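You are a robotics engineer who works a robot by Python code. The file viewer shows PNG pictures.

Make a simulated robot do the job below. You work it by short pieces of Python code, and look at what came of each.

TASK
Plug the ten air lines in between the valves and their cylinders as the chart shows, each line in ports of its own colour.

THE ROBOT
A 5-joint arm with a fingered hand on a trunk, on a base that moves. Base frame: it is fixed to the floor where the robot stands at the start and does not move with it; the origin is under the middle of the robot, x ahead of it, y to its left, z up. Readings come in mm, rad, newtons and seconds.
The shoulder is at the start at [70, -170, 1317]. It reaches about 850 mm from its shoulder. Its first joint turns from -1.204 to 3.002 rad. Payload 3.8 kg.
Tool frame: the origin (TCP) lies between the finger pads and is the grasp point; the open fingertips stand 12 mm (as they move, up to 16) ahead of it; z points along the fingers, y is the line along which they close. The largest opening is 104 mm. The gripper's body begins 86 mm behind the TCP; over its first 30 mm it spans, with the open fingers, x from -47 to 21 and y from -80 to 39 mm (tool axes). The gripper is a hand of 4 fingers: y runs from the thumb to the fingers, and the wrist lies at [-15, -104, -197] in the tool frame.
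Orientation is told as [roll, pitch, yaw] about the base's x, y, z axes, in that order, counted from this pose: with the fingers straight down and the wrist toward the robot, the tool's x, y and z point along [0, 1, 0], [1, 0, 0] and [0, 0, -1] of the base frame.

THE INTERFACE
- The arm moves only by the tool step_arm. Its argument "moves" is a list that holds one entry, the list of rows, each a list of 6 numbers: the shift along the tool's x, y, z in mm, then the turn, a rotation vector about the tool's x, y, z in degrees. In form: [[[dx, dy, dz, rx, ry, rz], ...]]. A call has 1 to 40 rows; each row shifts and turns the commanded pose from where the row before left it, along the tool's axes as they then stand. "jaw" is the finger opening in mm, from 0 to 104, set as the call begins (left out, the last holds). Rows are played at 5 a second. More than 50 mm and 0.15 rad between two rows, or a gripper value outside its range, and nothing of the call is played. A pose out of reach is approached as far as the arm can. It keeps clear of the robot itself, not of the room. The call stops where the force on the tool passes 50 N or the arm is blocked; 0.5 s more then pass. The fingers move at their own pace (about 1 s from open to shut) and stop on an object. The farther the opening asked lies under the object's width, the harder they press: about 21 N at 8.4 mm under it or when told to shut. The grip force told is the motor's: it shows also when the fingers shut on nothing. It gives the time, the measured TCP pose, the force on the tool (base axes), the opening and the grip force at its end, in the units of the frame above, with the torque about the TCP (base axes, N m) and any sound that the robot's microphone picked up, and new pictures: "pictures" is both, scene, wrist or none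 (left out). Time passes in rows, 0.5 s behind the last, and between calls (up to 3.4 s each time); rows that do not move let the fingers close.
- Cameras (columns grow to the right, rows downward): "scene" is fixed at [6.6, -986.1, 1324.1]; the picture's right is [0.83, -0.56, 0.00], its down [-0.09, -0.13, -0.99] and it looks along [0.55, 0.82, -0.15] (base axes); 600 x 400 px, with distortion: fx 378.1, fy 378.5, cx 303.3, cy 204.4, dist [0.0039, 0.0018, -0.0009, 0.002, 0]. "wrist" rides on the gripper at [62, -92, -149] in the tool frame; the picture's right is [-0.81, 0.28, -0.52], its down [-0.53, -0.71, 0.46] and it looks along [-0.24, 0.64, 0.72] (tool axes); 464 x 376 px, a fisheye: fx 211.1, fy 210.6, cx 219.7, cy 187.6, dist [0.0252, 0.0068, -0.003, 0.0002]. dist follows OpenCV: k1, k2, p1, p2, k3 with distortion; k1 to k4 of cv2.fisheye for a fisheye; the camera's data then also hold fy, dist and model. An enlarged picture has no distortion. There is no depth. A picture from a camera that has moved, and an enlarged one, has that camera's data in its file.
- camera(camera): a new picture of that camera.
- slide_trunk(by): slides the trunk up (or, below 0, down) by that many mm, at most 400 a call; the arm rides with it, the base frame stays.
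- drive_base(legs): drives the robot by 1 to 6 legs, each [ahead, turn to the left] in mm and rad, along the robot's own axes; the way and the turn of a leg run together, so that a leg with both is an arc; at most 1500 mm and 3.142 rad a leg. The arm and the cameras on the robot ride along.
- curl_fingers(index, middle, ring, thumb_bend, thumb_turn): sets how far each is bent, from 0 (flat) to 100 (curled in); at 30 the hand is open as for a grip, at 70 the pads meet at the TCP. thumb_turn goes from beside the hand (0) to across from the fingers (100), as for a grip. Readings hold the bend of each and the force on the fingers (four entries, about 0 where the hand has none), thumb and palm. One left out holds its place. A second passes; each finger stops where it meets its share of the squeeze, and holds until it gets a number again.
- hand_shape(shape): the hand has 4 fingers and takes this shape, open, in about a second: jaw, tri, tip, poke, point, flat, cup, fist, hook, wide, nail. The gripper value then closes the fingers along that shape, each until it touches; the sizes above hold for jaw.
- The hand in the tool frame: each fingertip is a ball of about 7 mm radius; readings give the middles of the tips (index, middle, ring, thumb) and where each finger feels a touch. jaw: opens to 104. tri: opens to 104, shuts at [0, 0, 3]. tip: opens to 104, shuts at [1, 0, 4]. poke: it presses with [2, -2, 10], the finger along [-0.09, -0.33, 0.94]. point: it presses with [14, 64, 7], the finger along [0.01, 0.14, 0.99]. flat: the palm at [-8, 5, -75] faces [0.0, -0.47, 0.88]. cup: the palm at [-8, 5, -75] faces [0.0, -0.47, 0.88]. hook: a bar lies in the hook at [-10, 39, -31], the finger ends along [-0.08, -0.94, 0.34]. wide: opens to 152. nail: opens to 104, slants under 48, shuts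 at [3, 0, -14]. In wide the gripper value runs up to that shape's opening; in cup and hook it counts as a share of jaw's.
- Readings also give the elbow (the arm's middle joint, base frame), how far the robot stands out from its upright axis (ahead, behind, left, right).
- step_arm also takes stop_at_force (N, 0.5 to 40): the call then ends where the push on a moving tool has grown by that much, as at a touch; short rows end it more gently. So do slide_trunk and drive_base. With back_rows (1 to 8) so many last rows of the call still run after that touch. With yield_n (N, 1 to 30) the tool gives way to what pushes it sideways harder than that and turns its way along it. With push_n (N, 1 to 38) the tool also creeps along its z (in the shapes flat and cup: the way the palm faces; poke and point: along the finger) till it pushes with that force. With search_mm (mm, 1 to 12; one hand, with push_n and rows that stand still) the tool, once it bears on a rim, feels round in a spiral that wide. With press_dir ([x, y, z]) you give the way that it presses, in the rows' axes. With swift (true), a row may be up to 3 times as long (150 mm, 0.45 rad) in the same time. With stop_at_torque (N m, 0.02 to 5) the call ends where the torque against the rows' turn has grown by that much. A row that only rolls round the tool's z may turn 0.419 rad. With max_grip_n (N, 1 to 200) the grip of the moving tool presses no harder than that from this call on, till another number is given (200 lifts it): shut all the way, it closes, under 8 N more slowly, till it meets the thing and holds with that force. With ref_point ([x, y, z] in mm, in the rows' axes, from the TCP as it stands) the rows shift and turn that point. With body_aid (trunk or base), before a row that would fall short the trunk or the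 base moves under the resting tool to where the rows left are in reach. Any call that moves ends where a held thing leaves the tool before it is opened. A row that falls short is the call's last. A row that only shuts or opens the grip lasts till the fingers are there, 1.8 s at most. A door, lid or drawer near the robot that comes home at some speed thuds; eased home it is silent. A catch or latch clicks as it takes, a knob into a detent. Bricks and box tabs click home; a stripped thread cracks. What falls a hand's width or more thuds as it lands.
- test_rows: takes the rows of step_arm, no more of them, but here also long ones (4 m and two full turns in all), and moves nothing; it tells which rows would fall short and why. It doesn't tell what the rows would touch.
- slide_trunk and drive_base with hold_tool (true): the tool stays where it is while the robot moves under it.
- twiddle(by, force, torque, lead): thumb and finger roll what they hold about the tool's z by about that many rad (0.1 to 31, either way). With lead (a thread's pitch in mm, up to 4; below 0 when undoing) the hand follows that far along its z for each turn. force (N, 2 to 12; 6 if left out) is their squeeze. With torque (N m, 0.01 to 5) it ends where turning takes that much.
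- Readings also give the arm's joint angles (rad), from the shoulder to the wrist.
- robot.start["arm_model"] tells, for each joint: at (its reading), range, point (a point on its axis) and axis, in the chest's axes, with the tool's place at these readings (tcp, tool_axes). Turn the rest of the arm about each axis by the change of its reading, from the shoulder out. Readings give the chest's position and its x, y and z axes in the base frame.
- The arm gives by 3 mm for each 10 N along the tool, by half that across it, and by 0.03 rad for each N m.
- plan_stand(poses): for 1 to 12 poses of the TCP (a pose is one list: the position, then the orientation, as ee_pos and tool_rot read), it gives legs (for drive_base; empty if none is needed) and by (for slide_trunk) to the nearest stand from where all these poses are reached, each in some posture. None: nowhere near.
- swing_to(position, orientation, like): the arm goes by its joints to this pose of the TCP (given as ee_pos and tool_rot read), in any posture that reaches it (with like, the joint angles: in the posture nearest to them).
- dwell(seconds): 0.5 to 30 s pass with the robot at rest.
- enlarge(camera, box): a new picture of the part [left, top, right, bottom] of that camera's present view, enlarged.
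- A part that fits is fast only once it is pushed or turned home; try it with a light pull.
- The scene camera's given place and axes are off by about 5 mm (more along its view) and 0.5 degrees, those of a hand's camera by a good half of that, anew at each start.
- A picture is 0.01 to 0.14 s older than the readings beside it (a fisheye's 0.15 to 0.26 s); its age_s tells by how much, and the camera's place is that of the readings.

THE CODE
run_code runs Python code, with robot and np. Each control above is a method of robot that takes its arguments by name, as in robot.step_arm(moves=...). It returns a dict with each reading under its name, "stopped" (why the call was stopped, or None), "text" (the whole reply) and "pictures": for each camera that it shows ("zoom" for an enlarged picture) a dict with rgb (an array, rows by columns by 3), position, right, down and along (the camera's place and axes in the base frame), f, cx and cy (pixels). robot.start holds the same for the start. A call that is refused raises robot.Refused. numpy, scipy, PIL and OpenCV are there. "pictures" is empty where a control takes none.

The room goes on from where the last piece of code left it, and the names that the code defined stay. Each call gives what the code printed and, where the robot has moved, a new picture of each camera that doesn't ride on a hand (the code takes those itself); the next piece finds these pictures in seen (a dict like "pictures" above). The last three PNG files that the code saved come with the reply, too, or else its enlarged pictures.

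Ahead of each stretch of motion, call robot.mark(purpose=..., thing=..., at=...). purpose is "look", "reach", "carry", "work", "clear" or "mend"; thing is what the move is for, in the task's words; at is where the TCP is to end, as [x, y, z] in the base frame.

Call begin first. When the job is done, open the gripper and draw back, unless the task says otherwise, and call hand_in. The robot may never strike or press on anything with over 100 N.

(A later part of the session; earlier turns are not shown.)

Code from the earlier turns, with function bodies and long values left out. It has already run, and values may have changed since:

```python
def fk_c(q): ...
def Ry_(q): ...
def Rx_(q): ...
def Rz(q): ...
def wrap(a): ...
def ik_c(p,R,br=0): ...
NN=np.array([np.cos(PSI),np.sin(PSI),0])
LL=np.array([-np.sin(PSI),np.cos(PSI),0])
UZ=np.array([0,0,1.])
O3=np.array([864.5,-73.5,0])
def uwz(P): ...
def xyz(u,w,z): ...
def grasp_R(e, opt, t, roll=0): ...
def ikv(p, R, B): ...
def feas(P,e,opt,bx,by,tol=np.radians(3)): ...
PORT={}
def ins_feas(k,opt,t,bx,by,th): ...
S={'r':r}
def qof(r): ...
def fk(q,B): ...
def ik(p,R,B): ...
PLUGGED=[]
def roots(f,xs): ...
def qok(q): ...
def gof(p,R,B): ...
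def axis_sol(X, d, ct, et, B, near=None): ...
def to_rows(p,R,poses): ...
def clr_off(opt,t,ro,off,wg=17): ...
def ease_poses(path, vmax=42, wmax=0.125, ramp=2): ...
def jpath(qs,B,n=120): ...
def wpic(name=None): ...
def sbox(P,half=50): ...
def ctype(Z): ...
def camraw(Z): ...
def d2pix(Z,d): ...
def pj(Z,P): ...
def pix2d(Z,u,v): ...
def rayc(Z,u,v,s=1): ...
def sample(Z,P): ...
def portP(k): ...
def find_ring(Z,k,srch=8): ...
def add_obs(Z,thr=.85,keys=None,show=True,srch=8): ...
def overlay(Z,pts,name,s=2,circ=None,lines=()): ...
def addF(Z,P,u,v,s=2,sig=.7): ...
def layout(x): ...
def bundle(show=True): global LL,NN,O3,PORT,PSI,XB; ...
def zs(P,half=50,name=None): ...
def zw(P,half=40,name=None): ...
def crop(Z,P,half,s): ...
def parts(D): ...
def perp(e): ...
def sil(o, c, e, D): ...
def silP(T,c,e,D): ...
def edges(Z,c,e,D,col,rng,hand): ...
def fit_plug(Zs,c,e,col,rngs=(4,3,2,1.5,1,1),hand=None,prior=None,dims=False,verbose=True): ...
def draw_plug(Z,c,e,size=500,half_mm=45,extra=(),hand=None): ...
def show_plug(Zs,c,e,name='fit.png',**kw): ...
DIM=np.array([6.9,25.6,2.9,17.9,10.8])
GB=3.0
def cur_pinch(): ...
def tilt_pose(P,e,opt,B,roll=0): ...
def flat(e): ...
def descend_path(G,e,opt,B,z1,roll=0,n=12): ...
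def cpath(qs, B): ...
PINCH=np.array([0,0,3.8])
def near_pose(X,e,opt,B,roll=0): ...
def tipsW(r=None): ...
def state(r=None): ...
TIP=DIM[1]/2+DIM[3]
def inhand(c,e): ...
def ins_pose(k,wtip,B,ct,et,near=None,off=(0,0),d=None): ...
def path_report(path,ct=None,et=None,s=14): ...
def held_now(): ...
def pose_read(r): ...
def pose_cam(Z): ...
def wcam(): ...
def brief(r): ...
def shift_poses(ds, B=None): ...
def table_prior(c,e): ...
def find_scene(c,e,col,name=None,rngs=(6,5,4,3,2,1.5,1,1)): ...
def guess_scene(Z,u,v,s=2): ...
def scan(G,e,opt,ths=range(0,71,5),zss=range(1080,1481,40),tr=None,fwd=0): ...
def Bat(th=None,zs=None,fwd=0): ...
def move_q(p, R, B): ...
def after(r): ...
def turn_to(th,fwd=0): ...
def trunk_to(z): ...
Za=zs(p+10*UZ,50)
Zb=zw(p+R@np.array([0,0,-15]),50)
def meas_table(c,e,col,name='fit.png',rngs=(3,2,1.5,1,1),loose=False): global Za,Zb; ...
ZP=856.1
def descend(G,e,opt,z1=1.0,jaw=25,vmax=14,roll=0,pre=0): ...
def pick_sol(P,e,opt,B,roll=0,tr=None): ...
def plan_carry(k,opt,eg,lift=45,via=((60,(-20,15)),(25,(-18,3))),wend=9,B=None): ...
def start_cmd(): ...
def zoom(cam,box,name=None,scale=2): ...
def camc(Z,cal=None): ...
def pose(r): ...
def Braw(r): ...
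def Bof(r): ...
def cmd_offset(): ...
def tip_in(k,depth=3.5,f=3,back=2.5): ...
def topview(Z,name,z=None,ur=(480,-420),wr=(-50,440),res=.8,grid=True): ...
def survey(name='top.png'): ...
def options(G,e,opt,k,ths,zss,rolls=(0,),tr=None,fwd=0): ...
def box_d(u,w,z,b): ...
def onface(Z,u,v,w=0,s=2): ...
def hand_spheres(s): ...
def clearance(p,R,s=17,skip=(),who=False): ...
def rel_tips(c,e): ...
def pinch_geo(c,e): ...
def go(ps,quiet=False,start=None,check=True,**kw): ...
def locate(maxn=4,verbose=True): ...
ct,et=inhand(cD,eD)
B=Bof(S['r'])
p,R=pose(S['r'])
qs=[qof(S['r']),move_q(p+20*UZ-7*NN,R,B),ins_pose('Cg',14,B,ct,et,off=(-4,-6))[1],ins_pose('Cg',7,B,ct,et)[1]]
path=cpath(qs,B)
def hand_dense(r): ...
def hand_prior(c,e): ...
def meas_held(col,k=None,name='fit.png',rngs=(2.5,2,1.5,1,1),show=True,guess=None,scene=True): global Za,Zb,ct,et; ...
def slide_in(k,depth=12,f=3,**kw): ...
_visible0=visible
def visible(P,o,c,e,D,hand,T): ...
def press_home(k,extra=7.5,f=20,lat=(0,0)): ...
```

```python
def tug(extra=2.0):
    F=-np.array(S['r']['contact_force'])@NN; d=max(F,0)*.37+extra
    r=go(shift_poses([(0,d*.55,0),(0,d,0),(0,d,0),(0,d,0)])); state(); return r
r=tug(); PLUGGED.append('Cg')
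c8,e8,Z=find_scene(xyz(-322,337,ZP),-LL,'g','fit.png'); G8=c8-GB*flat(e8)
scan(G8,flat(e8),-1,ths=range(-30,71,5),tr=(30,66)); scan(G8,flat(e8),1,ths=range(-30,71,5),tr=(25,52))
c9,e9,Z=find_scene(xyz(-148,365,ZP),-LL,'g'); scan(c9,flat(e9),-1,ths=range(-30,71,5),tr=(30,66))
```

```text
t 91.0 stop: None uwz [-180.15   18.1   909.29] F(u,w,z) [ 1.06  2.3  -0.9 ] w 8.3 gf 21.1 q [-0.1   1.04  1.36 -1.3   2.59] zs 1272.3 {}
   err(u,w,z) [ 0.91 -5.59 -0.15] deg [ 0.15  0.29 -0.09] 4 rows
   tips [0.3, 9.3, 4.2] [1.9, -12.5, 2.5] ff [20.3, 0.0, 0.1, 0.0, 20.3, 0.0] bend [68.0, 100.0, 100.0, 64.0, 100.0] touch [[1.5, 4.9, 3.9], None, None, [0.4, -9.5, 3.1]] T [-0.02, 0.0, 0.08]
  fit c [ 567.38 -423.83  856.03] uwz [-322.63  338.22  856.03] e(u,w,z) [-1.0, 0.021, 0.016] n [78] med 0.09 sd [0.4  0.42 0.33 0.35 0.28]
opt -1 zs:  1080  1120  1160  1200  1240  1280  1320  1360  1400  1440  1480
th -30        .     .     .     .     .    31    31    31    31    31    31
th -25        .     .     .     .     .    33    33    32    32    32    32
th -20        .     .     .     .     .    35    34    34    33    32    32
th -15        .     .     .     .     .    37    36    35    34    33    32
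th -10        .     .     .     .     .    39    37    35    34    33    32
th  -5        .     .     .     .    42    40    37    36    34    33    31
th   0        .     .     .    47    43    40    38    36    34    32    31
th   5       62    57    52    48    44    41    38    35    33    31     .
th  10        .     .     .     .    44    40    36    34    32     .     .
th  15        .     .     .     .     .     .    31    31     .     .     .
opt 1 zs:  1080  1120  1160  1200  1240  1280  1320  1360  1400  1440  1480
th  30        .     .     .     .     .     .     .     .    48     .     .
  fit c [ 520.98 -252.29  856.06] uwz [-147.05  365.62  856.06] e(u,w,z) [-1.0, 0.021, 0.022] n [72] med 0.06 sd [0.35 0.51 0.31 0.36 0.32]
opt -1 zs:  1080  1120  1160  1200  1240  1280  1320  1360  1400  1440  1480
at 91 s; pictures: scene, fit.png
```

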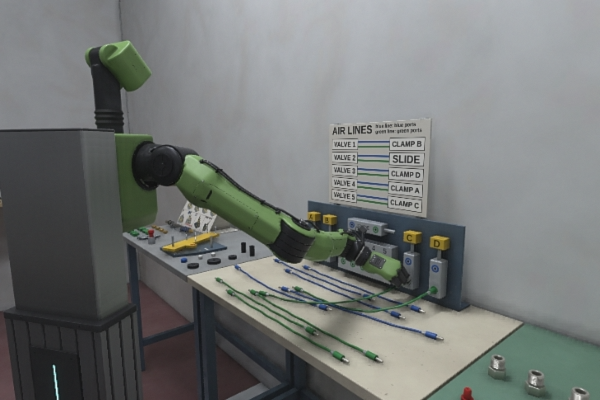

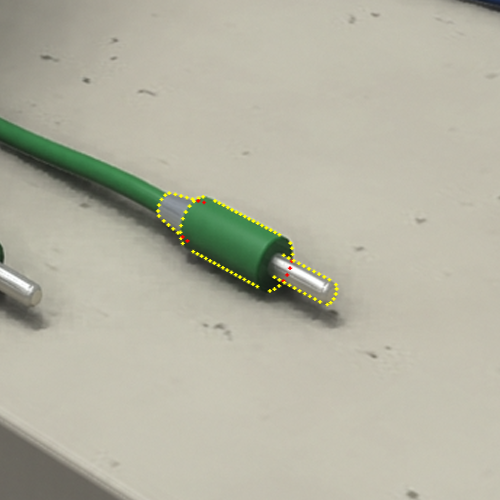

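```python
r=go(shift_poses([(0,2,0),(0,3.3,0),(0,3.3,0)])); state()
def tug(extra=2.0):
    F=-np.array(S['r']['contact_force'])@NN; d=max(F,0)*.6+extra
    r=go(shift_poses([(0,d*.4,0),(0,d*.8,0),(0,d,0),(0,d,0)])); state(); return r
def base_after(fwd,th,B=None):
    # straight leg then turn on the spot
    B=Braw(S['r']) if B is None else B; return np.array([B[0]+fwd*np.cos(B[2]),B[1]+fwd*np.sin(B[2]),np.radians(th),B[3]])
def search(G,e,opt,k,tr,fwds=(0,),ths=range(-20,76,5),zss=range(1090,1481,15),top=12,minclr=3,rollp=(0,),show=True):
    B0=Braw(S['r']); ts=np.radians(np.arange(tr[0],tr[1]+.1,1)); TH=np.radians(np.array(list(ths)+[np.degrees(B0[2])])); Zs=np.array(list(zss)+[B0[3]],float); out=[]
    for rp in rollp:
      Rs=np.array([grasp_R(e,opt,t,np.radians(rp)) for t in ts]); ps=G-Rs@PINCH
      for f in fwds:
        bx,by=B0[0]+f*np.cos(B0[2]),B0[1]+f*np.sin(B0[2])
        q,g,ok,ez=ikv(ps[None,None],Rs[None,None],(bx,by,TH[:,None,None],Zs[None,:,None])); ok=ok&(q[...,1]<1.3)&(q[...,0]>-.98)&(q[...,3]>-1.88)&(q[...,2]>.5)
        m=(g[...,1:]*g[...,:-1]<=0)&ok[...,1:]&(abs(g[...,1:]-g[...,:-1])<.1)
        for i,j,l in zip(*np.nonzero(m)):
            cost=(abs(f)>1)*2+abs(f)/100+(abs(TH[i]-B0[2])>.01)*1.5+abs(TH[i]-B0[2])*2+(abs(Zs[j]-B0[3])>1)*1+abs(Zs[j]-B0[3])/100+abs(rp)*.5
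            out.append((cost,f,np.degrees(TH[i]),Zs[j],ts[l+1],rp,q[i,j,l+1],np.array([bx,by,TH[i],Zs[j]]),ps[l+1],Rs[l+1]))
    out.sort(key=lambda x:x[0]); res=[]
    for cost,f,th,z,t,rp,q,B,p,R in out[:400]:
        cp=clearance(p,R,23); s=''
        if min(cp)<minclr: continue
        if k:
            et_=R.T@e; good=True
            for w in (50,15):
                x=axis_sol(xyz(PORT[k][0],w,PORT[k][1]),NN,PINCH,et_,B); x.sort(key=lambda y:y[1][3])
                if not x or x[0][1][2]<.5 or x[0][1][3]<-1.9 or B[3]+fk_c(x[0][1])[2][2][2]<955: good=False; break
            if not good: continue
            ci=clearance(x[0][2],x[0][3],14,skip=(k,))
            if min(ci)<minclr: continue
            s=f'| ins roll {np.degrees(x[0][0]):.0f} q {x[0][1]} clr {np.round(ci)}'
        res.append((f,th,z,t,rp))
        if show: print(f'cost {cost:.1f} fwd {f} th {th:.0f} zs {z:.0f} t {np.degrees(t):.0f} r {rp} q {q} clr {np.round(cp)} {s}')
        if len(res)>=top: break
    return res
search(G8,flat(e8),-1,'4g',(53,60),fwds=(0,-50,-100,-150,-200)); print()
search(G8,flat(e8),-1,'4g',(47,53),fwds=(0,-50,-100,-150,-200),top=6); None
```

```text
t 91.7 stop: None uwz [-179.49   19.24  909.26] F(u,w,z) [ 0.27 -2.14  0.  ] w 8.3 gf 21.0 q [-0.11  1.05  1.37 -1.3   2.6 ] zs 1271.6 {}
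   err(u,w,z) [ 0.64 -2.16 -0.03] deg [ 0.2  -0.14  0.09] 3 rows
   tips [0.3, 9.3, 4.2] [2.0, -13.8, 2.2] ff [19.6, 0.0, 0.0, 0.0, 19.8, 0.1] bend [68.0, 100.0, 100.0, 64.0, 100.0] touch [[1.4, 5.1, 4.0], None, None, [1.6, -8.8, 2.9]] T [-0.02, 0.02, 0.02]
cost 5.2 fwd -200 th 41 zs 1255 t 56 r 0 q [-0.7   1.26  1.77 -1.39  0.99] clr [297.   7.  99.] | ins roll -63 q [ 0.91  0.53  0.54 -0.83 -2.08] clr [ 8. 30. 99.]
cost 5.3 fwd -200 th 41 zs 1240 t 59 r 0 q [-0.7   1.29  1.79 -1.45  0.98] clr [297.   6.  99.] | ins roll -67 q [ 0.85  0.54  0.67 -0.89 -2.13] clr [ 8. 28. 99.]
cost 5.7 fwd -200 th 45 zs 1272 t 58 r 0 q [-0.8   1.26  1.71 -1.38  1.1 ] clr [297.   6.  99.] | ins roll -68 q [ 0.8   0.6   0.58 -0.81 -2.07] clr [ 8. 27. 99.]
cost 6.7 fwd -200 th 45 zs 1270 t 58 r 0 q [-0.81  1.27  1.72 -1.39  1.11] clr [297.   6.  99.] | ins roll -68 q [ 0.8   0.6   0.59 -0.81 -2.07] clr [ 8. 27. 99.]
cost 6.8 fwd -200 th 40 zs 1240 t 58 r 0 q [-0.69  1.28  1.8  -1.44  0.97] clr [297.   6.  99.] | ins roll -65 q [ 0.88  0.52  0.64 -0.89 -2.12] clr [ 8. 29. 99.]
cost 7.0 fwd -200 th 50 zs 1285 t 60 r 0 q [-0.91  1.25  1.66 -1.38  1.21] clr [297.   6.  99.] | ins roll -73 q [ 0.68  0.69  0.62 -0.78 -2.03] clr [ 8. 25. 99.]
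cost 7.0 fwd -150 th 30 zs 1210 t 56 r 0 q [-0.59  1.3   1.95 -1.46  0.83] clr [297.   7.  99.] | ins roll -62 q [ 0.83  0.39  0.93 -1.11 -2.14] clr [ 8. 31. 99.]
cost 7.3 fwd -200 th 35 zs 1210 t 57 r 0 q [-0.51  1.24  1.87 -1.48  0.76] clr [297.   7.  99.] | ins roll -61 q [ 0.98  0.44  0.62 -0.94 -2.15] clr [ 8. 31. 99.]
cost 7.5 fwd -150 th 25 zs 1180 t 54 r 0 q [-0.37  1.19  2.   -1.48  0.58] clr [297.   7.  99.] | ins roll -57 q [ 0.96  0.29  0.87 -1.15 -2.15] clr [ 8. 34. 99.]
cost 7.5 fwd -200 th 35 zs 1195 t 59 r 0 q [-0.52  1.28  1.89 -1.52  0.77] clr [297.   6.  99.] | ins roll -63 q [ 0.96  0.44  0.71 -0.98 -2.18] clr [ 8. 29. 99.]
cost 7.6 fwd -150 th 25 zs 1165 t 56 r 0 q [-0.36  1.22  2.02 -1.53  0.56] clr [297.   7.  99.] | ins roll -59 q [ 0.95  0.3   0.93 -1.18 -2.19] clr [ 8. 32. 99.]
cost 7.8 fwd -200 th 30 zs 1180 t 55 r 0 q [-0.29  1.14  1.92 -1.52  0.52] clr [297.   7.  99.] | ins roll -56 q [ 1.13  0.35  0.5  -0.95 -2.15] clr [ 8. 34. 99.]

cost 5.2 fwd -150 th 35 zs 1272 t 50 r 0 q [-0.77  1.3   1.82 -1.28  1.09] clr [297.   8.  99.] | ins roll -60 q [ 0.81  0.45  0.74 -0.99 -2.  ] clr [ 8. 33. 99.]
cost 6.5 fwd -50 th 15 zs 1210 t 49 r 0 q [-0.53  1.26  2.04 -1.29  0.7 ] clr [297.   9.  99.] | ins roll -55 q [ 0.78  0.18  1.19 -1.33 -2.14] clr [ 8. 37. 99.]
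cost 6.5 fwd -150 th 30 zs 1255 t 48 r 0 q [-0.58  1.22  1.86 -1.28  0.87] clr [297.   9.  99.] | ins roll -56 q [ 0.93  0.36  0.65 -1.   -2.02] clr [ 8. 37. 99.]
cost 6.7 fwd -100 th 20 zs 1225 t 48 r 0 q [-0.43  1.14  1.97 -1.31  0.62] clr [297.   9.  99.] | ins roll -54 q [ 0.87  0.23  0.93 -1.19 -2.08] clr [ 8. 38. 99.]
cost 6.7 fwd -150 th 30 zs 1240 t 51 r 0 q [-0.58  1.23  1.89 -1.35  0.84] clr [297.   8.  99.] | ins roll -58 q [ 0.89  0.37  0.77 -1.05 -2.06] clr [ 8. 34. 99.]
cost 6.8 fwd -50 th 10 zs 1195 t 48 r 0 q [-0.27  1.03  2.05 -1.32  0.34] clr [297.   9.  99.] | ins roll -51 q [ 0.86  0.08  1.1  -1.33 -2.16] clr [ 8. 40. 99.]
at 92 s; pictures: scene
```

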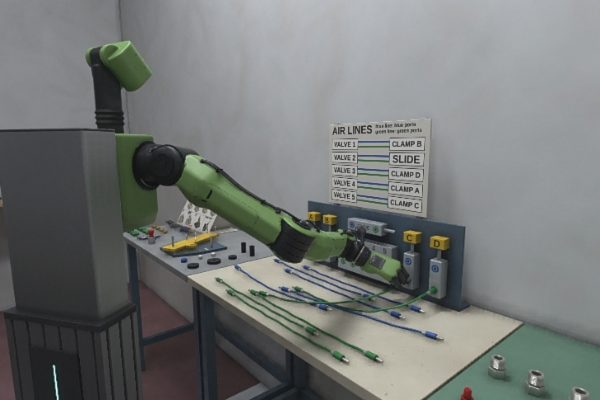

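```python
c4l,e4l,_=find_scene(xyz(97,210,ZP),LL,'g'); c7l,e7l,_=find_scene(xyz(150,316,ZP),LL-.2*NN,'g'); c9l,e9l,_=find_scene(xyz(340,367,ZP),LL,'g'); c10l,e10l,_=find_scene(xyz(215,394,ZP),LL,'g'); c10,e10,_=find_scene(xyz(-277,395,ZP),-LL,'g')
_Braw=Braw
def with_base(B,fn):
    global Braw
    Braw=lambda r:B
    try: return fn()
    finally: Braw=_Braw
for f,th,z in ((-100,20,1225),(-150,30,1210),(-200,41,1255)):
    B=base_after(f,th); B[3]=z; print('== stand',f,uwz([B[0],B[1],0]))
    for n,c,e,k,o,tr in (('L4l',c4l,e4l,'3g',1,(46,51)),('L7l',c7l,e7l,'5g',1,(46,51)),('L9l',c9l,e9l,'2g',1,(46,51)),('L10l',c10l,e10l,'Bg',1,(46,51)),('L10r',c10,e10,'1g',-1,(53,60))):
        print(n); with_base(B,lambda:search(c,flat(e),o,k,tr,fwds=(0,60,120,-60),top=2))
```

```text
fit c [647.86  -1.81 856.03] uwz [ 88.08 212.14 856.03] e(u,w,z) [0.999, 0.048, -0.012] n [71] med 0.08 sd [0.45 0.73 0.32 0.48 0.3 ]
  fit c [535.87  32.92 856.06] uwz [134.83 319.67 856.06] e(u,w,z) [0.96, 0.28, -0.018] n [61] med 0.06 sd [0.36 0.71 0.31 0.67 0.35]
  fit c [465.25 226.68 856.04] uwz [335.14 368.71 856.04] e(u,w,z) [1.0, -0.013, -0.014] n [63] med 0.09 sd [0.32 0.91 0.32 0.35 0.3 ]
  fit c [453.24  96.43 856.07] uwz [206.98 394.87 856.07] e(u,w,z) [1.0, -0.021, -0.015] n [55] med 0.05 sd [0.3  0.8  0.3  0.4  0.34]
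  fit c [ 505.91 -383.04  856.05] uwz [-275.37  394.88  856.05] e(u,w,z) [-1.0, 0.019, 0.012] n [80] med 0.06 sd [0.34 0.43 0.31 0.29 0.25]
== stand -100 [142.34 826.51   0.  ]
L4l
L7l
L9l
L10l
cost 2.4 fwd 0 th 45 zs 1225 t 47 r 0 q [-0.65  0.73  2.37 -0.71  1.75] clr [355.   3.  99.] | ins roll 39 q [ 0.61  0.49  1.3  -1.45  2.58] clr [ 8. 35. 99.]
cost 2.4 fwd 0 th 45 zs 1225 t 47 r 0 q [-0.65  0.73  2.37 -0.71  1.75] clr [355.   3.  99.] | ins roll 39 q [ 0.61  0.49  1.3  -1.45  2.58] clr [ 8. 35. 99.]
L10r
cost 5.9 fwd -60 th 25 zs 1165 t 55 r 0 q [-0.47  1.24  2.19 -1.65  0.67] clr [353.   7.  99.] | ins roll -45 q [ 1.14  0.13  0.61 -1.03 -2.01] clr [ 8. 40. 99.]
cost 6.0 fwd -60 th 25 zs 1150 t 57 r 0 q [-0.46  1.27  2.22 -1.7   0.65] clr [353.   7.  99.] | ins roll -47 q [ 1.11  0.13  0.69 -1.07 -2.04] clr [ 8. 39. 99.]
== stand -150 [114.09 867.76   0.  ]
L4l
L7l
cost 4.4 fwd 0 th 55 zs 1315 t 47 r 0 q [-0.68  1.05  1.63  0.13  1.99] clr [257.   3.  99.] | ins roll 8 q [ 0.24  0.92  0.87 -1.02  2.57] clr [ 8. 50. 43.]
cost 6.4 fwd -60 th 55 zs 1255 t 47 r 0 q [-0.64  1.26  1.65  0.1   2.2 ] clr [257.   3.  99.] | ins roll 14 q [ 0.62  0.91  0.59 -0.95  2.34] clr [ 8. 47. 42.]
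L9l
L10l
cost 3.8 fwd 0 th 50 zs 1270 t 47 r 0 q [-0.57  0.67  2.16 -0.6   1.74] clr [355.   3.  99.] | ins roll 40 q [ 0.69  0.52  0.95 -1.2   2.62] clr [ 8. 34. 99.]
L10r
cost 3.1 fwd 0 th 25 zs 1165 t 54 r 0 q [-0.49  1.24  2.26 -1.71  0.7 ] clr [353.   7.  99.] | ins roll -44 q [ 1.06  0.11  0.77 -1.12 -1.96] clr [ 8. 42. 99.]
cost 3.3 fwd 0 th 25 zs 1150 t 56 r 0 q [-0.48  1.26  2.29 -1.75  0.68] clr [353.   7.  99.] | ins roll -45 q [ 1.05  0.11  0.84 -1.15 -1.99] clr [ 8. 40. 99.]
== stand -200 [ 85.85 909.02   0.  ]
L4l
L7l
cost 7.4 fwd 120 th 55 zs 1375 t 47 r 0 q [-0.73  0.86  1.53  0.27  1.8 ] clr [257.   3.  99.] | ins roll 7 q [-0.04  0.91  0.97 -0.96  2.78] clr [ 8. 50. 43.]
L9l
L10l
L10r
cost 1.3 fwd 0 th 41 zs 1225 t 60 r 0 q [-0.8   1.29  2.06 -1.7   1.05] clr [353.   6.  99.] | ins roll -53 q [ 0.97  0.38  0.62 -0.88 -1.98] clr [ 8. 34. 99.]
cost 4.2 fwd 0 th 30 zs 1120 t 60 r 0 q [-0.35  1.23  2.25 -1.86  0.56] clr [353.   6.  99.] | ins roll -47 q [ 1.21  0.18  0.56 -1.   -2.04] clr [ 8. 38. 99.]
at 92 s; pictures: 291_zoom.png, 292_zoom.png, 293_zoom.png
```

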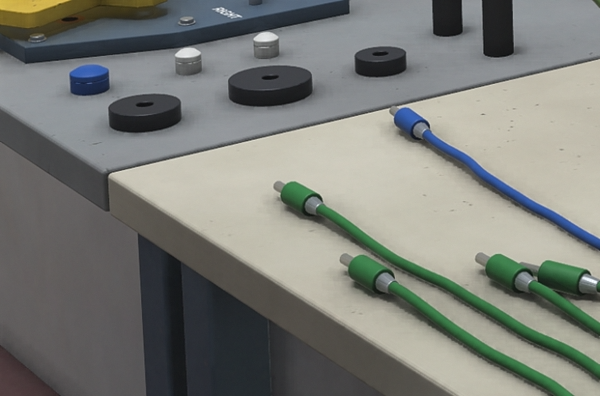

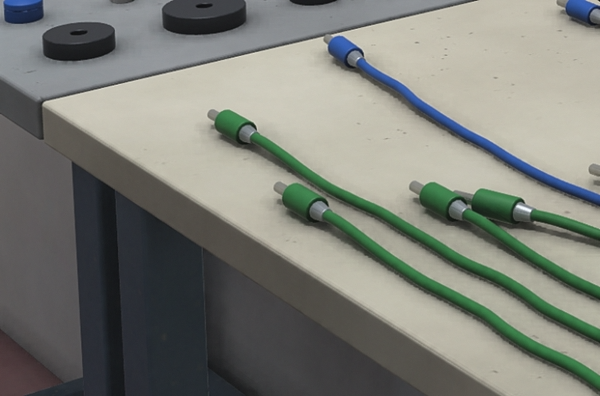

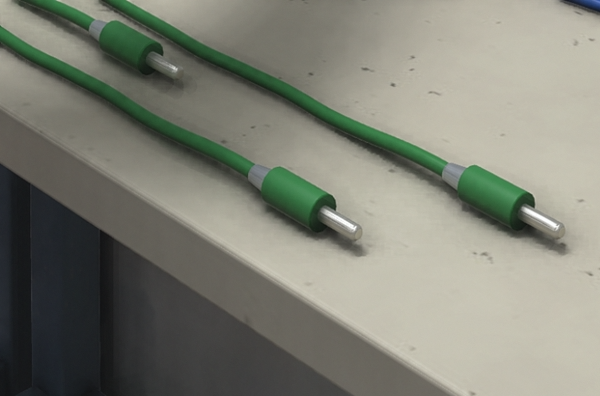

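```python
for f,th,z in ((-50,15,1210),(-100,20,1225),(-150,30,1210)):
    B=base_after(f,th); B[3]=z; print('== stand',f,uwz([B[0],B[1],0]))
    for n,c,e,k,o,tr in (('L4l',c4l,e4l,'3g',1,(28,43)),('L7l',c7l,e7l,'5g',1,(28,43)),('L9l',c9l,e9l,'2g',1,(28,43))):
        print(n); with_base(B,lambda:search(c,flat(e),o,k,tr,fwds=(0,60,120,-60),top=3,rollp=(0,-3,3)))
```

```text
== stand -50 [170.58 785.25   0.  ]
L4l
cost 4.4 fwd 0 th 45 zs 1300 t 37 r 0 q [-0.71  1.2   1.74 -0.13  2.07] clr [169.  12.  99.] | ins roll 9 q [ 0.26  0.76  1.33 -1.45  2.36] clr [ 8. 58. 99.]
cost 5.1 fwd 0 th 50 zs 1345 t 29 r 0 q [-0.73  1.11  1.69 -0.23  1.95] clr [170.  13.  99.] | ins roll 3 q [ 0.26  0.78  1.13 -1.43  2.29] clr [ 8. 62. 99.]
cost 5.2 fwd 0 th 50 zs 1360 t 42 r 0 q [-0.64  0.97  1.47  0.11  1.95] clr [169.   8.  99.] | ins roll 11 q [ 0.1   0.79  1.22 -1.23  2.61] clr [ 8. 52. 99.]
L7l
cost 4.4 fwd 0 th 45 zs 1300 t 30 r 0 q [-0.84  1.18  2.06 -0.34  1.81] clr [261.  13.  99.] | ins roll -2 q [ 0.25  0.86  1.18 -1.42  2.2 ] clr [ 8. 64. 48.]
cost 5.3 fwd 0 th 40 zs 1255 t 30 r -3 q [-0.8   1.29  2.18 -0.41  1.84] clr [264.  14.  99.] | ins roll 2 q [ 0.38  0.82  1.26 -1.52  2.07] clr [ 8. 63. 46.]
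cost 5.8 fwd 0 th 55 zs 1405 t 37 r 0 q [-0.77  0.81  1.6   0.08  1.63] clr [259.  12.  99.] | ins roll -0 q [-0.    0.87  0.89 -1.03  2.58] clr [ 8. 63. 46.]
L9l
cost 4.1 fwd 0 th 30 zs 1315 t 35 r 0 q [-0.26 -0.33  2.   -0.93  0.42] clr [328.  12.  99.] | ins roll 29 q [ 0.58  0.4   1.14 -1.34  2.17] clr [ 8. 49. 99.]
cost 4.1 fwd 0 th 35 zs 1300 t 36 r 0 q [-0.28 -0.23  2.09 -0.96  0.57] clr [328.  12.  99.] | ins roll 24 q [ 0.5   0.5   1.25 -1.42  2.23] clr [ 8. 51. 99.]
cost 4.2 fwd 0 th 30 zs 1330 t 34 r 0 q [-0.26 -0.32  1.96 -0.89  0.42] clr [328.  13.  99.] | ins roll 29 q [ 0.59  0.39  1.09 -1.3   2.16] clr [ 8. 50. 99.]
== stand -100 [142.34 826.51   0.  ]
L4l
cost 4.3 fwd 0 th 50 zs 1300 t 40 r 0 q [-0.66  1.18  1.61 -0.04  2.14] clr [169.  10.  99.] | ins roll 11 q [ 0.32  0.79  1.16 -1.35  2.42] clr [ 8. 55. 99.]
cost 4.9 fwd 0 th 55 zs 1345 t 32 r 0 q [-0.69  1.11  1.55 -0.13  2.04] clr [169.  13.  99.] | ins roll 5 q [ 0.34  0.81  0.93 -1.3   2.34] clr [ 8. 61. 99.]
cost 5.7 fwd 0 th 60 zs 1405 t 32 r 0 q [-0.61  0.93  1.31  0.    1.91] clr [169.  13.  99.] | ins roll 5 q [ 0.32  0.8   0.65 -1.06  2.42] clr [ 8. 61. 99.]
L7l
cost 4.3 fwd 0 th 50 zs 1300 t 29 r 0 q [-0.8   1.23  1.99 -0.35  1.9 ] clr [261.  13.  99.] | ins roll -1 q [ 0.37  0.88  0.95 -1.34  2.16] clr [ 8. 64. 48.]
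cost 5.1 fwd 0 th 55 zs 1360 t 33 r 0 q [-0.77  0.98  1.76 -0.13  1.77] clr [260.  13.  99.] | ins roll -1 q [ 0.24  0.88  0.79 -1.12  2.35] clr [ 8. 63. 47.]
cost 5.8 fwd 0 th 50 zs 1300 t 36 r 3 q [-0.81  1.23  1.91 -0.17  2.01] clr [257.  11.  99.] | ins roll 0 q [ 0.26  0.9   1.05 -1.29  2.32] clr [ 8. 63. 46.]
L9l
cost 3.4 fwd 0 th 30 zs 1285 t 38 r 0 q [-0.11 -0.32  1.95 -1.    0.49] clr [328.  11.  99.] | ins roll 33 q [ 0.74  0.36  0.97 -1.26  2.19] clr [ 8. 44. 99.]
cost 3.6 fwd 0 th 30 zs 1300 t 37 r 0 q [-0.11 -0.31  1.91 -0.96  0.48] clr [328.  12.  99.] | ins roll 33 q [ 0.75  0.36  0.91 -1.22  2.18] clr [ 8. 45. 99.]
cost 3.7 fwd 0 th 30 zs 1315 t 36 r 0 q [-0.11 -0.31  1.86 -0.92  0.48] clr [328.  12.  99.] | ins roll 33 q [ 0.76  0.35  0.84 -1.18  2.17] clr [ 8. 46. 99.]
== stand -150 [114.09 867.76   0.  ]
L4l
cost 4.7 fwd 0 th 60 zs 1330 t 29 r 0 q [-0.72  1.22  1.51 -0.17  2.18] clr [170.  13.  99.] | ins roll 7 q [ 0.58  0.85  0.57 -1.17  2.21] clr [ 8. 61. 99.]
cost 4.9 fwd 0 th 60 zs 1345 t 36 r 0 q [-0.63  1.09  1.38  0.    2.11] clr [169.  12.  99.] | ins roll 9 q [ 0.45  0.84  0.67 -1.11  2.39] clr [ 8. 59. 99.]
cost 5.6 fwd 0 th 55 zs 1285 t 42 r 3 q [-0.67  1.26  1.5   0.04  2.32] clr [166.   6.  99.] | ins roll 11 q [ 0.41  0.84  0.98 -1.26  2.44] clr [ 8. 52. 99.]
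L7l
cost 5.8 fwd 0 th 55 zs 1300 t 34 r 3 q [-0.79  1.28  1.83 -0.18  2.1 ] clr [257.  11.  99.] | ins roll 2 q [ 0.44  0.91  0.74 -1.17  2.23] clr [ 8. 62. 45.]
cost 5.9 fwd 0 th 55 zs 1315 t 29 r -3 q [-0.72  1.14  1.85 -0.3   1.86] clr [264.  15.  99.] | ins roll 5 q [ 0.59  0.89  0.53 -1.1   2.1 ] clr [ 8. 62. 44.]
cost 6.5 fwd 120 th 40 zs 1255 t 34 r 0 q [-0.84  1.28  2.22 -0.38  1.89] clr [260.  13.  99.] | ins roll 1 q [ 0.23  0.85  1.46 -1.57  2.21] clr [ 8. 63. 46.]
L9l
cost 1.8 fwd 0 th 30 zs 1285 t 39 r 0 q [ 0.04 -0.29  1.79 -0.97  0.55] clr [328.  10.  99.] | ins roll 39 q [ 0.98  0.32  0.52 -1.01  2.19] clr [ 8. 41. 99.]
cost 1.8 fwd 0 th 30 zs 1285 t 39 r 0 q [ 0.04 -0.29  1.79 -0.97  0.55] clr [328.  10.  99.] | ins roll 39 q [ 0.98  0.32  0.52 -1.01  2.19] clr [ 8. 41. 99.]
cost 2.9 fwd 0 th 70 zs 1210 t 38 r 0 q [-0.51  1.02  2.31 -1.14  2.18] clr [328.  11.  99.] | ins roll -11 q [ 0.21  1.08  1.06 -1.6   2.41] clr [ 8. 60. 99.]
at 92 s; pictures: none, as the robot has not moved
```

```python
res=search(G8,flat(e8),-1,'4g',(50,58),fwds=(-100,),ths=range(10,31,2),zss=range(1150,1240,8),top=5)
def arc_base(fwd,th,B=None):
    B=Bof(S['r']) if B is None else B; d=np.radians(th)-B[2]; ch=fwd*(np.sinc(d/2/np.pi)); a=B[2]+d/2
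    return np.array([B[0]+ch*np.cos(a),B[1]+ch*np.sin(a),np.radians(th),B[3]])
def sweep_report(q,B0,B1,s=24):
    cl=[];ee=[]
    for f in np.linspace(0,1,9):
        B=B0+(B1-B0)*np.array([f,f,f,0]); cl.append(clearance(*fk(q,B),s))
    cl.append(clearance(*fk(q,B1),s)); print('sweep clr',np.round(np.min(cl,0)),'from',np.round(uwz(fk(q,B0)[0])),'to',np.round(uwz(fk(q,B1)[0])))
def release_qs(B,back=26,up=40):
    p,R=pose(S['r']); o=-R[:,2]; o=o-NN*(o@NN); o/=np.linalg.norm(o)
    return [qof(S['r']),move_q(p+o*back*.7-NN*back*.35,R,B),move_q(p+o*back*1.5-NN*back*1.5+UZ*up,R,B)]
B=Bof(S['r']); B2=base_after(-100,20,B); B2[3]+=1200-Braw(S['r'])[3]
t,qg,pg,Rg=pick_sol(G8,flat(e8),-1,B2,0,(45,62))[0]; print(np.degrees(t),qg); qh=move_q(pg+25*UZ,Rg,B2)
path=cpath(release_qs(B)+[qh],B); path_report(path,s=24); print(np.round([uwz(p) for p,R in path[::15]]+[uwz(path[-1][0])]).tolist()); sweep_report(qh,B,B2)
```

```text
cost 6.7 fwd -100 th 22 zs 1214 t 51 r 0 q [-0.54  1.26  2.   -1.36  0.75] clr [297.   8.  99.] | ins roll -57 q [ 0.82  0.27  1.04 -1.22 -2.11] clr [ 8. 35. 99.]
cost 6.8 fwd -100 th 22 zs 1206 t 52 r 0 q [-0.55  1.29  2.01 -1.38  0.77] clr [297.   8.  99.] | ins roll -58 q [ 0.81  0.27  1.07 -1.24 -2.13] clr [ 8. 34. 99.]
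cost 7.0 fwd -100 th 20 zs 1198 t 51 r 0 q [-0.45  1.22  2.03 -1.38  0.64] clr [297.   8.  99.] | ins roll -56 q [ 0.86  0.23  1.04 -1.25 -2.13] clr [ 8. 36. 99.]
cost 7.0 fwd -100 th 20 zs 1190 t 52 r 0 q [-0.45  1.24  2.04 -1.41  0.65] clr [297.   8.  99.] | ins roll -57 q [ 0.86  0.23  1.06 -1.26 -2.15] clr [ 8. 35. 99.]
cost 7.1 fwd -100 th 18 zs 1190 t 51 r 0 q [-0.34  1.12  2.03 -1.4   0.49] clr [297.   8.  99.] | ins roll -55 q [ 0.89  0.19  1.01 -1.25 -2.14] clr [ 8. 37. 99.]
50.60383833448029 [-0.43  1.21  2.01 -1.37  0.63]
min clr wall 8 table 59 plugs 3
[[-179.0, 19.0, 909.0], [-176.0, 36.0, 944.0], [-176.0, 55.0, 982.0], [-150.0, 60.0, 986.0], [-122.0, 70.0, 981.0], [-96.0, 84.0, 970.0], [-77.0, 103.0, 959.0], [-64.0, 120.0, 952.0], [-57.0, 125.0, 955.0]]
sweep clr [92. 33. 99.] from [-57. 125. 955.] to [-316.  338.  883.]
at 92 s; pictures: none, as the robot has not moved
```

```python
def drive(fwd,th):
    d=float(np.radians(th)-Braw(S['r'])[2]); legs=([[float(fwd),0.]] if abs(fwd)>1 else [])+([[0.,d]] if abs(d)>.01 else [])
    return after(robot.drive_base(legs=legs))
def trunk_to(z): return after(robot.slide_trunk(by=float(z-Braw(S['r'])[3])))
robot.mark(purpose='clear',thing='green plug in CLAMP C',at=[float(x) for x in path[-1][0]])
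r=go([pose(S['r'])]+ease_poses(path,wmax=.14),jaw=23)
robot.mark(purpose='reach',thing='third green air line, right plug',at=[float(x) for x in pg])
r=drive(-100,20); r=trunk_to(1200); locate()
c8,e8=meas_table(c8,e8,'g'); print(rel_tips(c8,e8)); SV=survey()
```

```text
t 97.2 stop: None uwz [-58.04 124.21 955.78] F(u,w,z) [-0.36 -0.56 -0.5 ] w 23.0 gf 0.2 q [-0.46  1.28  2.07 -1.44  0.69] zs 1272.4 {}
   err(u,w,z) [-1.4  -0.84  1.27] deg [ 0.01 -0.07  0.09] 22 rows
t 99.6 stop: None uwz [-316.81  337.79  954.77] F(u,w,z) [-0.05 -0.5  -0.2 ] w 23.0 gf 0.2 q [-0.46  1.29  2.07 -1.44  0.69] zs 1273.0 {}
   B [30.062, -14.764, 0.348, 1271.226]
t 101.0 stop: None uwz [-318.04  338.2   882.73] F(u,w,z) [-0.08  0.21  0.1 ] w 23.0 gf 0.0 q [-0.46  1.28  2.07 -1.44  0.68] zs 1200.8 {}
   B [28.791, -16.586, 0.349, 1199.114]
   locate ['Db', 'Cb'] corr(u,w,z) [ 0.17 -0.61  0.11] res 0.04 read- [-0.8  0.2  1.1] fk- [-0.3  0.7  1.6]
  fit c [ 566.75 -424.47  856.04] uwz [-323.2   338.93  856.04] e(u,w,z) [-1.0, 0.007, -0.025] n [59, 48] med 0.17 sd [0.13 0.15 0.12 0.34 0.27]
[[ -2.26  20.52  24.64]
 [ -3.88 -18.47  24.72]]
at 101 s; pictures: scene, fit.png, top.png
```

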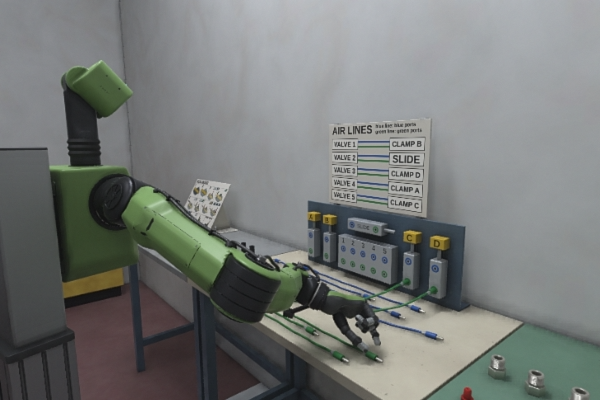

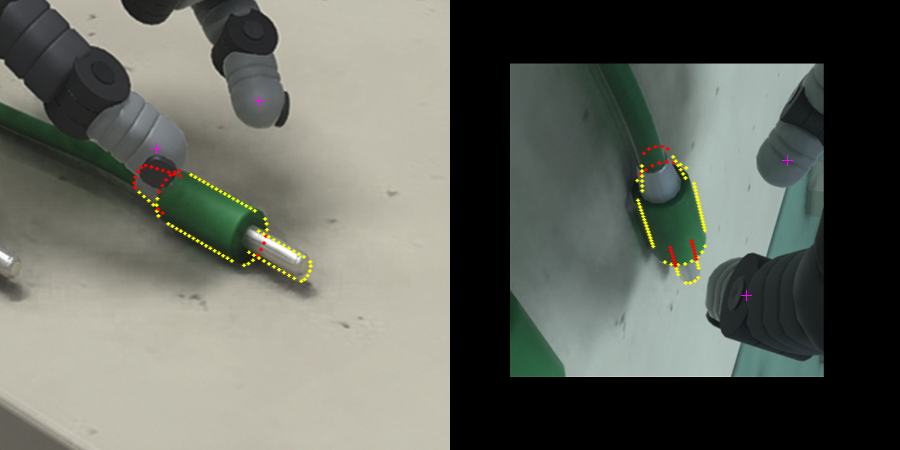

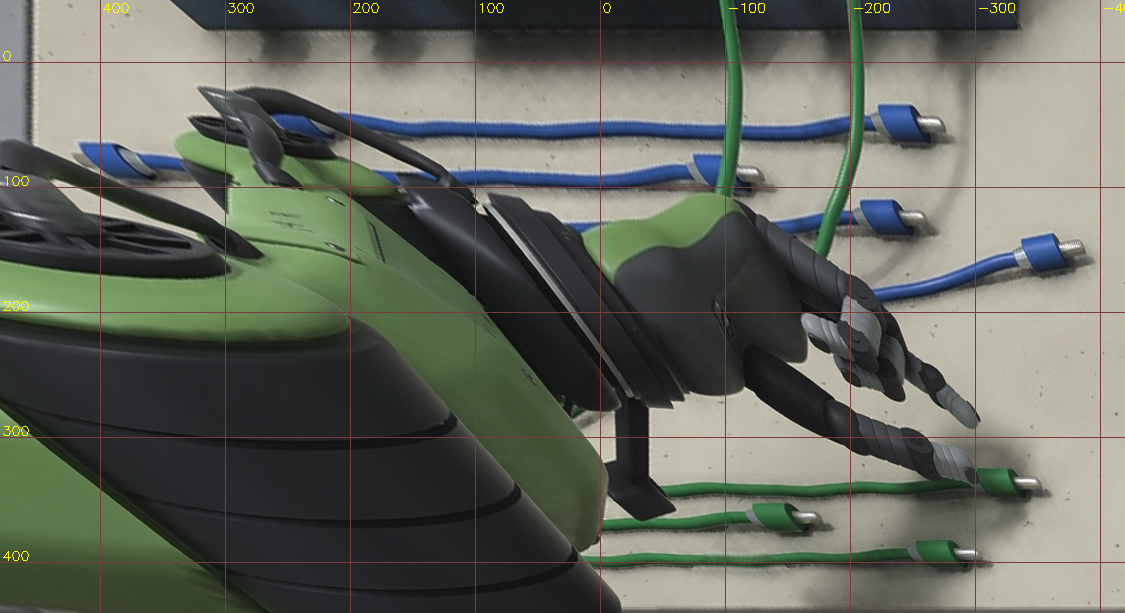

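```python
def pinch_mid():
    ft=np.array(S['r']['fingertips'])[[0,3]]; return ft.mean(0)
def lower_poses(G,e,opt,zs_,roll=0,vmax=12):
    B=Bof(S['r']); qs=descend_path(G,e,opt,B,zs_[0],roll); ps=ease_poses(cpath(qs,B),vmax=vmax)
    return ps+[tilt_pose(G+z*UZ,e,opt,B,roll)[2:] for z in zs_[1:]]
PINCH=np.array([0.1,-0.3,3.4]); eg=flat(e8); G=c8-2.0*eg
r=go(lower_poses(G,eg,-1,[2.6]),jaw=23); locate(); print(rel_tips(c8,e8))
B=Bof(S['r']); z0=cur_pinch()[2]-G[2]; ps=[tilt_pose(G+z*UZ,eg,-1,B)[2:] for z in np.arange(z0-.6,-1.2,-.6)]
r=go(ps,stop_at_force=1.2); state(); locate(); print(rel_tips(c8,e8))
p,R=pose(r); overlay(crop(zs(c8),c8,60,8),tipsW(),'a.png',1,6.5); None
```

```text
t 102.1 stop: None uwz [-319.07  338.17  860.73] F(u,w,z) [ 0.29 -0.13  0.2 ] w 23.0 gf 0.0 q [-0.47  1.25  2.03 -1.36  0.67] zs 1200.8 {}
   err(u,w,z) [-0.41 -0.39 -0.23] deg [-0.02 -0.17  0.04] 4 rows
   locate ['Db', 'Cb'] corr(u,w,z) [ 0.02 -0.03 -0.05] res 0.02 read- [-0.3  0.2  1.1] fk- [-0.6  0.2  1.7]
[[ -1.1   20.01   1.85]
 [ -1.78 -18.99   2.82]]
t 103.7 stop: stopped in row 5: the force on the tool changed by as much as was asked; the commanded pose now lies on the row's line, as far along as the tool got uwz [-318.09  340.03  860.69] F(u,w,z) [-0.28  0.23  0.4 ] w 21.5 gf 0.1 q [-0.47  1.25  2.03 -1.36  0.67] zs 1200.7 {}
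   err(u,w,z) [0.54 1.44 3.14] deg [-0.25 -0.06  0.11] 5 rows
   tips [0.2, 17.9, 3.9] [-0.3, -19.7, 2.9] ff [0.0, 0.0, 0.0, 0.0, 0.3, 0.0] bend [60.0, 93.0, 95.0, 61.0, 100.0] touch None T [0.01, 0.01, 0.05]
   locate ['Db', 'Cb'] corr(u,w,z) [-1.06 -0.53 -0.96] res 0.06 read- [0.  0.7 1.6] fk- [-0.8  1.4  0.9]
[[ -1.16  17.13   0.75]
 [ -1.6  -20.47   1.78]]
at 104 s; pictures: scene, a.png
```

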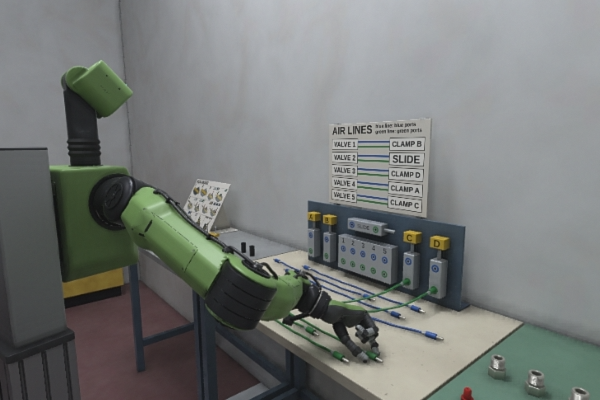

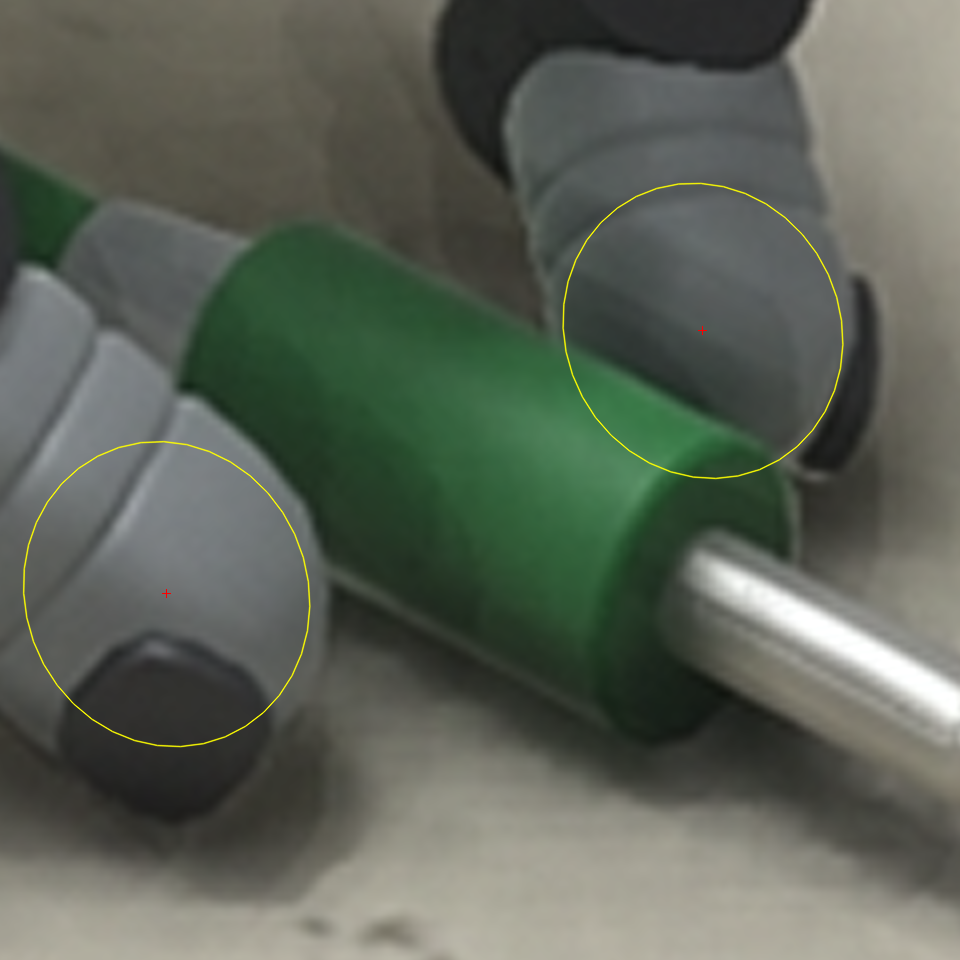

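```python
def yaw_sol(X,t,opt,B,y0,span=40):
    def po(y): e=np.array([np.cos(y),np.sin(y),0]); R=grasp_R(e,opt,t); return X-R@PINCH,R
    out=[(y,ik(*po(y),B)[0]) for y in roots(lambda y:gof(*po(y),B),y0+np.radians(np.arange(-span,span+1,3.)))]
    return [(y,q) for y,q in out if qok(q)]
B=Bof(S['r']); t0=np.arcsin((pose(S['r'])[1].T@eg)[2]); y0=np.arctan2(eg[1],eg[0]); print(np.degrees(t0))
for u,w in ((-415,338),(-415,315),(-405,290),(-395,260)):
    X=xyz(u,w,ZP+1); print(u,w,[(round(np.degrees(y-y0)),q) for y,q in yaw_sol(X,t0,-1,B,y0)])
    d=xyz(u,w,0)-xyz(-100,335,0); search(X,flat(d),-1,'4g',(48,60),fwds=(0,-60,60),top=2)
```

```text
50.81199675814565
-415 338 [(-29, array([-0.08,  1.04,  1.61, -1.56,  0.52]))]
cost 1.7 fwd 0 th 15 zs 1201 t 54 r 0 q [-0.37  1.21  1.79 -1.11  0.5 ] clr [301.   8.  99.] | ins roll -55 q [ 0.9   0.14  0.95 -1.16 -2.2 ] clr [ 7. 35. 99.]
cost 1.8 fwd 0 th 10 zs 1201 t 52 r 0 q [-0.12  0.99  1.77 -1.11  0.16] clr [301.   9.  99.] | ins roll -51 q [ 0.99  0.04  0.79 -1.11 -2.19] clr [ 7. 38. 99.]
-415 315 [(-22, array([-0.08,  1.05,  1.6 , -1.44,  0.45]))]
cost 1.7 fwd 0 th 15 zs 1201 t 54 r 0 q [-0.3   1.17  1.73 -1.02  0.38] clr [284.   8.  99.] | ins roll -55 q [ 0.9   0.14  0.95 -1.16 -2.2 ] clr [ 7. 35. 99.]
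cost 1.8 fwd 0 th 10 zs 1201 t 53 r 0 q [-0.06  0.95  1.71 -1.03  0.05] clr [284.   9.  99.] | ins roll -51 q [ 0.98  0.04  0.81 -1.1  -2.2 ] clr [ 7. 38. 99.]
-405 290 [(-14, array([-0.07,  1.04,  1.6 , -1.32,  0.37]))]
cost 1.2 fwd 0 th 20 zs 1225 t 52 r 0 q [-0.48  1.28  1.65 -0.87  0.61] clr [263.   9.  99.] | ins roll -56 q [ 0.84  0.23  0.98 -1.16 -2.14] clr [ 7. 35. 99.]
cost 1.2 fwd 0 th 20 zs 1225 t 52 r 0 q [-0.48  1.28  1.65 -0.87  0.61] clr [263.   9.  99.] | ins roll -56 q [ 0.84  0.23  0.98 -1.16 -2.14] clr [ 7. 35. 99.]
-395 260 [(-6, array([-0.03,  1.01,  1.57, -1.2 ,  0.26]))]
cost 0.0 fwd 0 th 20 zs 1201 t 55 r 0 q [-0.4   1.28  1.65 -0.82  0.48] clr [237.   8.  99.] | ins roll -59 q [ 0.82  0.23  1.07 -1.2  -2.19] clr [ 7. 33. 99.]
cost 0.0 fwd 0 th 20 zs 1201 t 55 r 0 q [-0.41  1.28  1.65 -0.82  0.48] clr [237.   8.  99.] | ins roll -59 q [ 0.82  0.23  1.07 -1.2  -2.19] clr [ 7. 33. 99.]
at 104 s; pictures: none, as the robot has not moved
```

```python
X1=xyz(-412,305,ZP+4)
robot.mark(purpose='carry',thing='third green air line, slid aside to free the C line\'s plug',at=[float(x) for x in X1])
r=go([pose(S['r'])]*2,jaw=0); state(); locate(); ct,et=inhand(c8,e8); c,e=meas_held('g',show=False,name='a.png')
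B=Bof(S['r']); p,R=pose(S['r']); X0=cur_pinch()
qs=[qof(S['r']),move_q(p+(X1-X0)*.12+6*UZ,R,B),move_q(p+(X1-X0)*.6+6*UZ,R,B),move_q(p+(X1-X0),R,B)]
path=cpath(qs,B); path_report(path,ct,et); print(path[-1][1]@et)
r=go(ease_poses(path,vmax=18)); state(); locate(); c,e=meas_held('g',rngs=(4,3,2,1.5,1,1))
```

```text
t 104.8 stop: None uwz [-318.21  340.09  861.07] F(u,w,z) [-0.57  0.26  0.4 ] w 9.0 gf 9.4 q [-0.47  1.25  2.03 -1.36  0.68] zs 1200.7 {}
   err(u,w,z) [0.97 0.42 1.62] deg [-0.09 -0.12  0.05] 2 rows
   tips [1.3, 10.1, 2.9] [-1.0, -14.1, 2.5] ff [13.5, 0.0, 0.1, 0.0, 12.1, 0.0] bend [67.0, 95.0, 97.0, 65.0, 100.0] touch [[1.2, 5.7, 5.8], None, None, [0.0, -7.7, 2.7]] T [-0.02, -0.03, -0.01]
   locate ['Db', 'Cb'] corr(u,w,z) [-0.86 -0.45 -0.68] res 0.06 read- [0.2 0.6 1.3] fk- [0.2 1.2 1.5]
  fit c [ 567.8  -421.11  854.  ] uwz [-319.97  337.51  854.  ] e(u,w,z) [-1.0, -0.003, 0.006] n [37, 17] med 0.08 sd [0.54 0.52 0.4  0.56 0.35]
   tilt 50.5 off-axis deg 89.8 pinch s,y,d [1.11 4.3  4.3 ] TIP both [-350.67  337.41  854.19] wrist only [-353.63  340.23  855.39]
[[-351, 337, 854], [-361, 333, 861], [-372, 330, 863], [-384, 325, 864], [-396, 320, 863], [-407, 315, 862], [-418, 310, 861], [-430, 305, 860]]
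min clr wall 271 table 10 plugs 99 tip w min 302 z min 854
[ 0.12 -0.99  0.06]
t 106.9 stop: None uwz [-409.85  305.32  860.05] F(u,w,z) [-0.89  0.1  -0.6 ] w 8.8 gf 9.8 q [-0.55  1.39  1.73 -1.06  0.82] zs 1200.8 {}
   err(u,w,z) [-0.65  0.61 -1.65] deg [ 0.13 -0.02 -0.09] 8 rows
   tips [1.3, 10.1, 2.9] [-1.0, -14.1, 2.5] ff [9.4, 0.1, 0.1, 0.0, 9.4, 0.1] bend [67.0, 100.0, 100.0, 65.0, 100.0] touch [[1.6, 6.1, 3.9], None, None, [0.1, -8.6, 3.1]] T [0.0, 0.04, -0.02]
   locate ['Db'] corr(u,w,z) [ 0.12 -0.88  1.08] res 0.01 read- [ 0.1 -0.1  2.4] fk- [0.4 0.8 1.6]
  fit c [ 609.71 -510.95  856.94] uwz [-413.85  305.66  856.94] e(u,w,z) [-0.999, 0.005, 0.045] n [54, 33] med 0.1 sd [0.36 0.3  0.22 0.65 0.4 ]
   tilt 51.0 off-axis deg 90.3 pinch s,y,d [-1.92  0.65  2.4 ] TIP both [-444.52  305.82  858.3 ] wrist only [-444.11  304.73  857.55]
at 107 s; pictures: scene, fit.png
```

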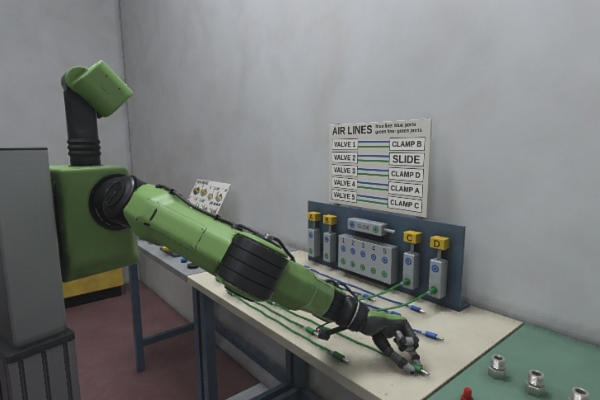

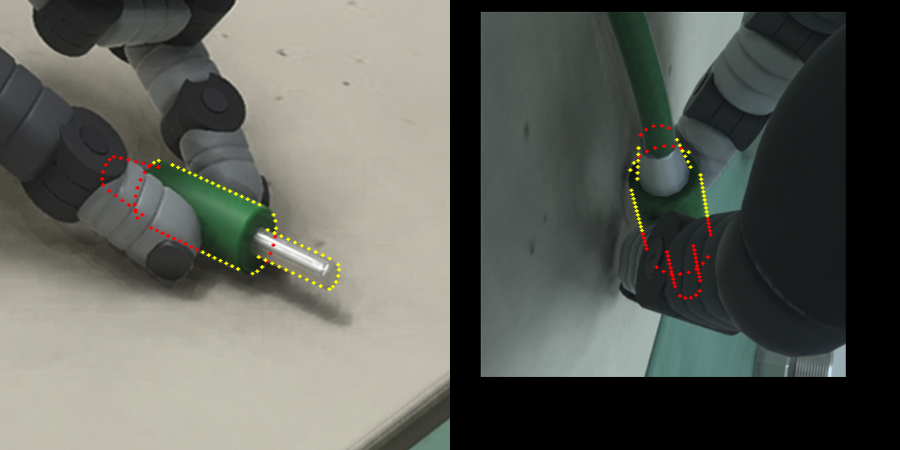

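```python
import inspect
Zs=survey()
print(uwz(c7l),e7l,uwz(c4l),e4l)
c7l,e7l,Z=find_scene(c7l,e7l,'g',name='fit.png')
```

```text
[134.83 319.67 856.06] [-0.38  0.92 -0.02] [ 88.08 212.14 856.03] [-0.16  0.99 -0.01]
  fit c [535.87  32.92 856.1 ] uwz [134.83 319.67 856.1 ] e(u,w,z) [0.96, 0.28, -0.0] n [] med 0.0 sd [10.  10.   0.3 10.   0.9]
at 107 s; pictures: top.png, fit.png
```

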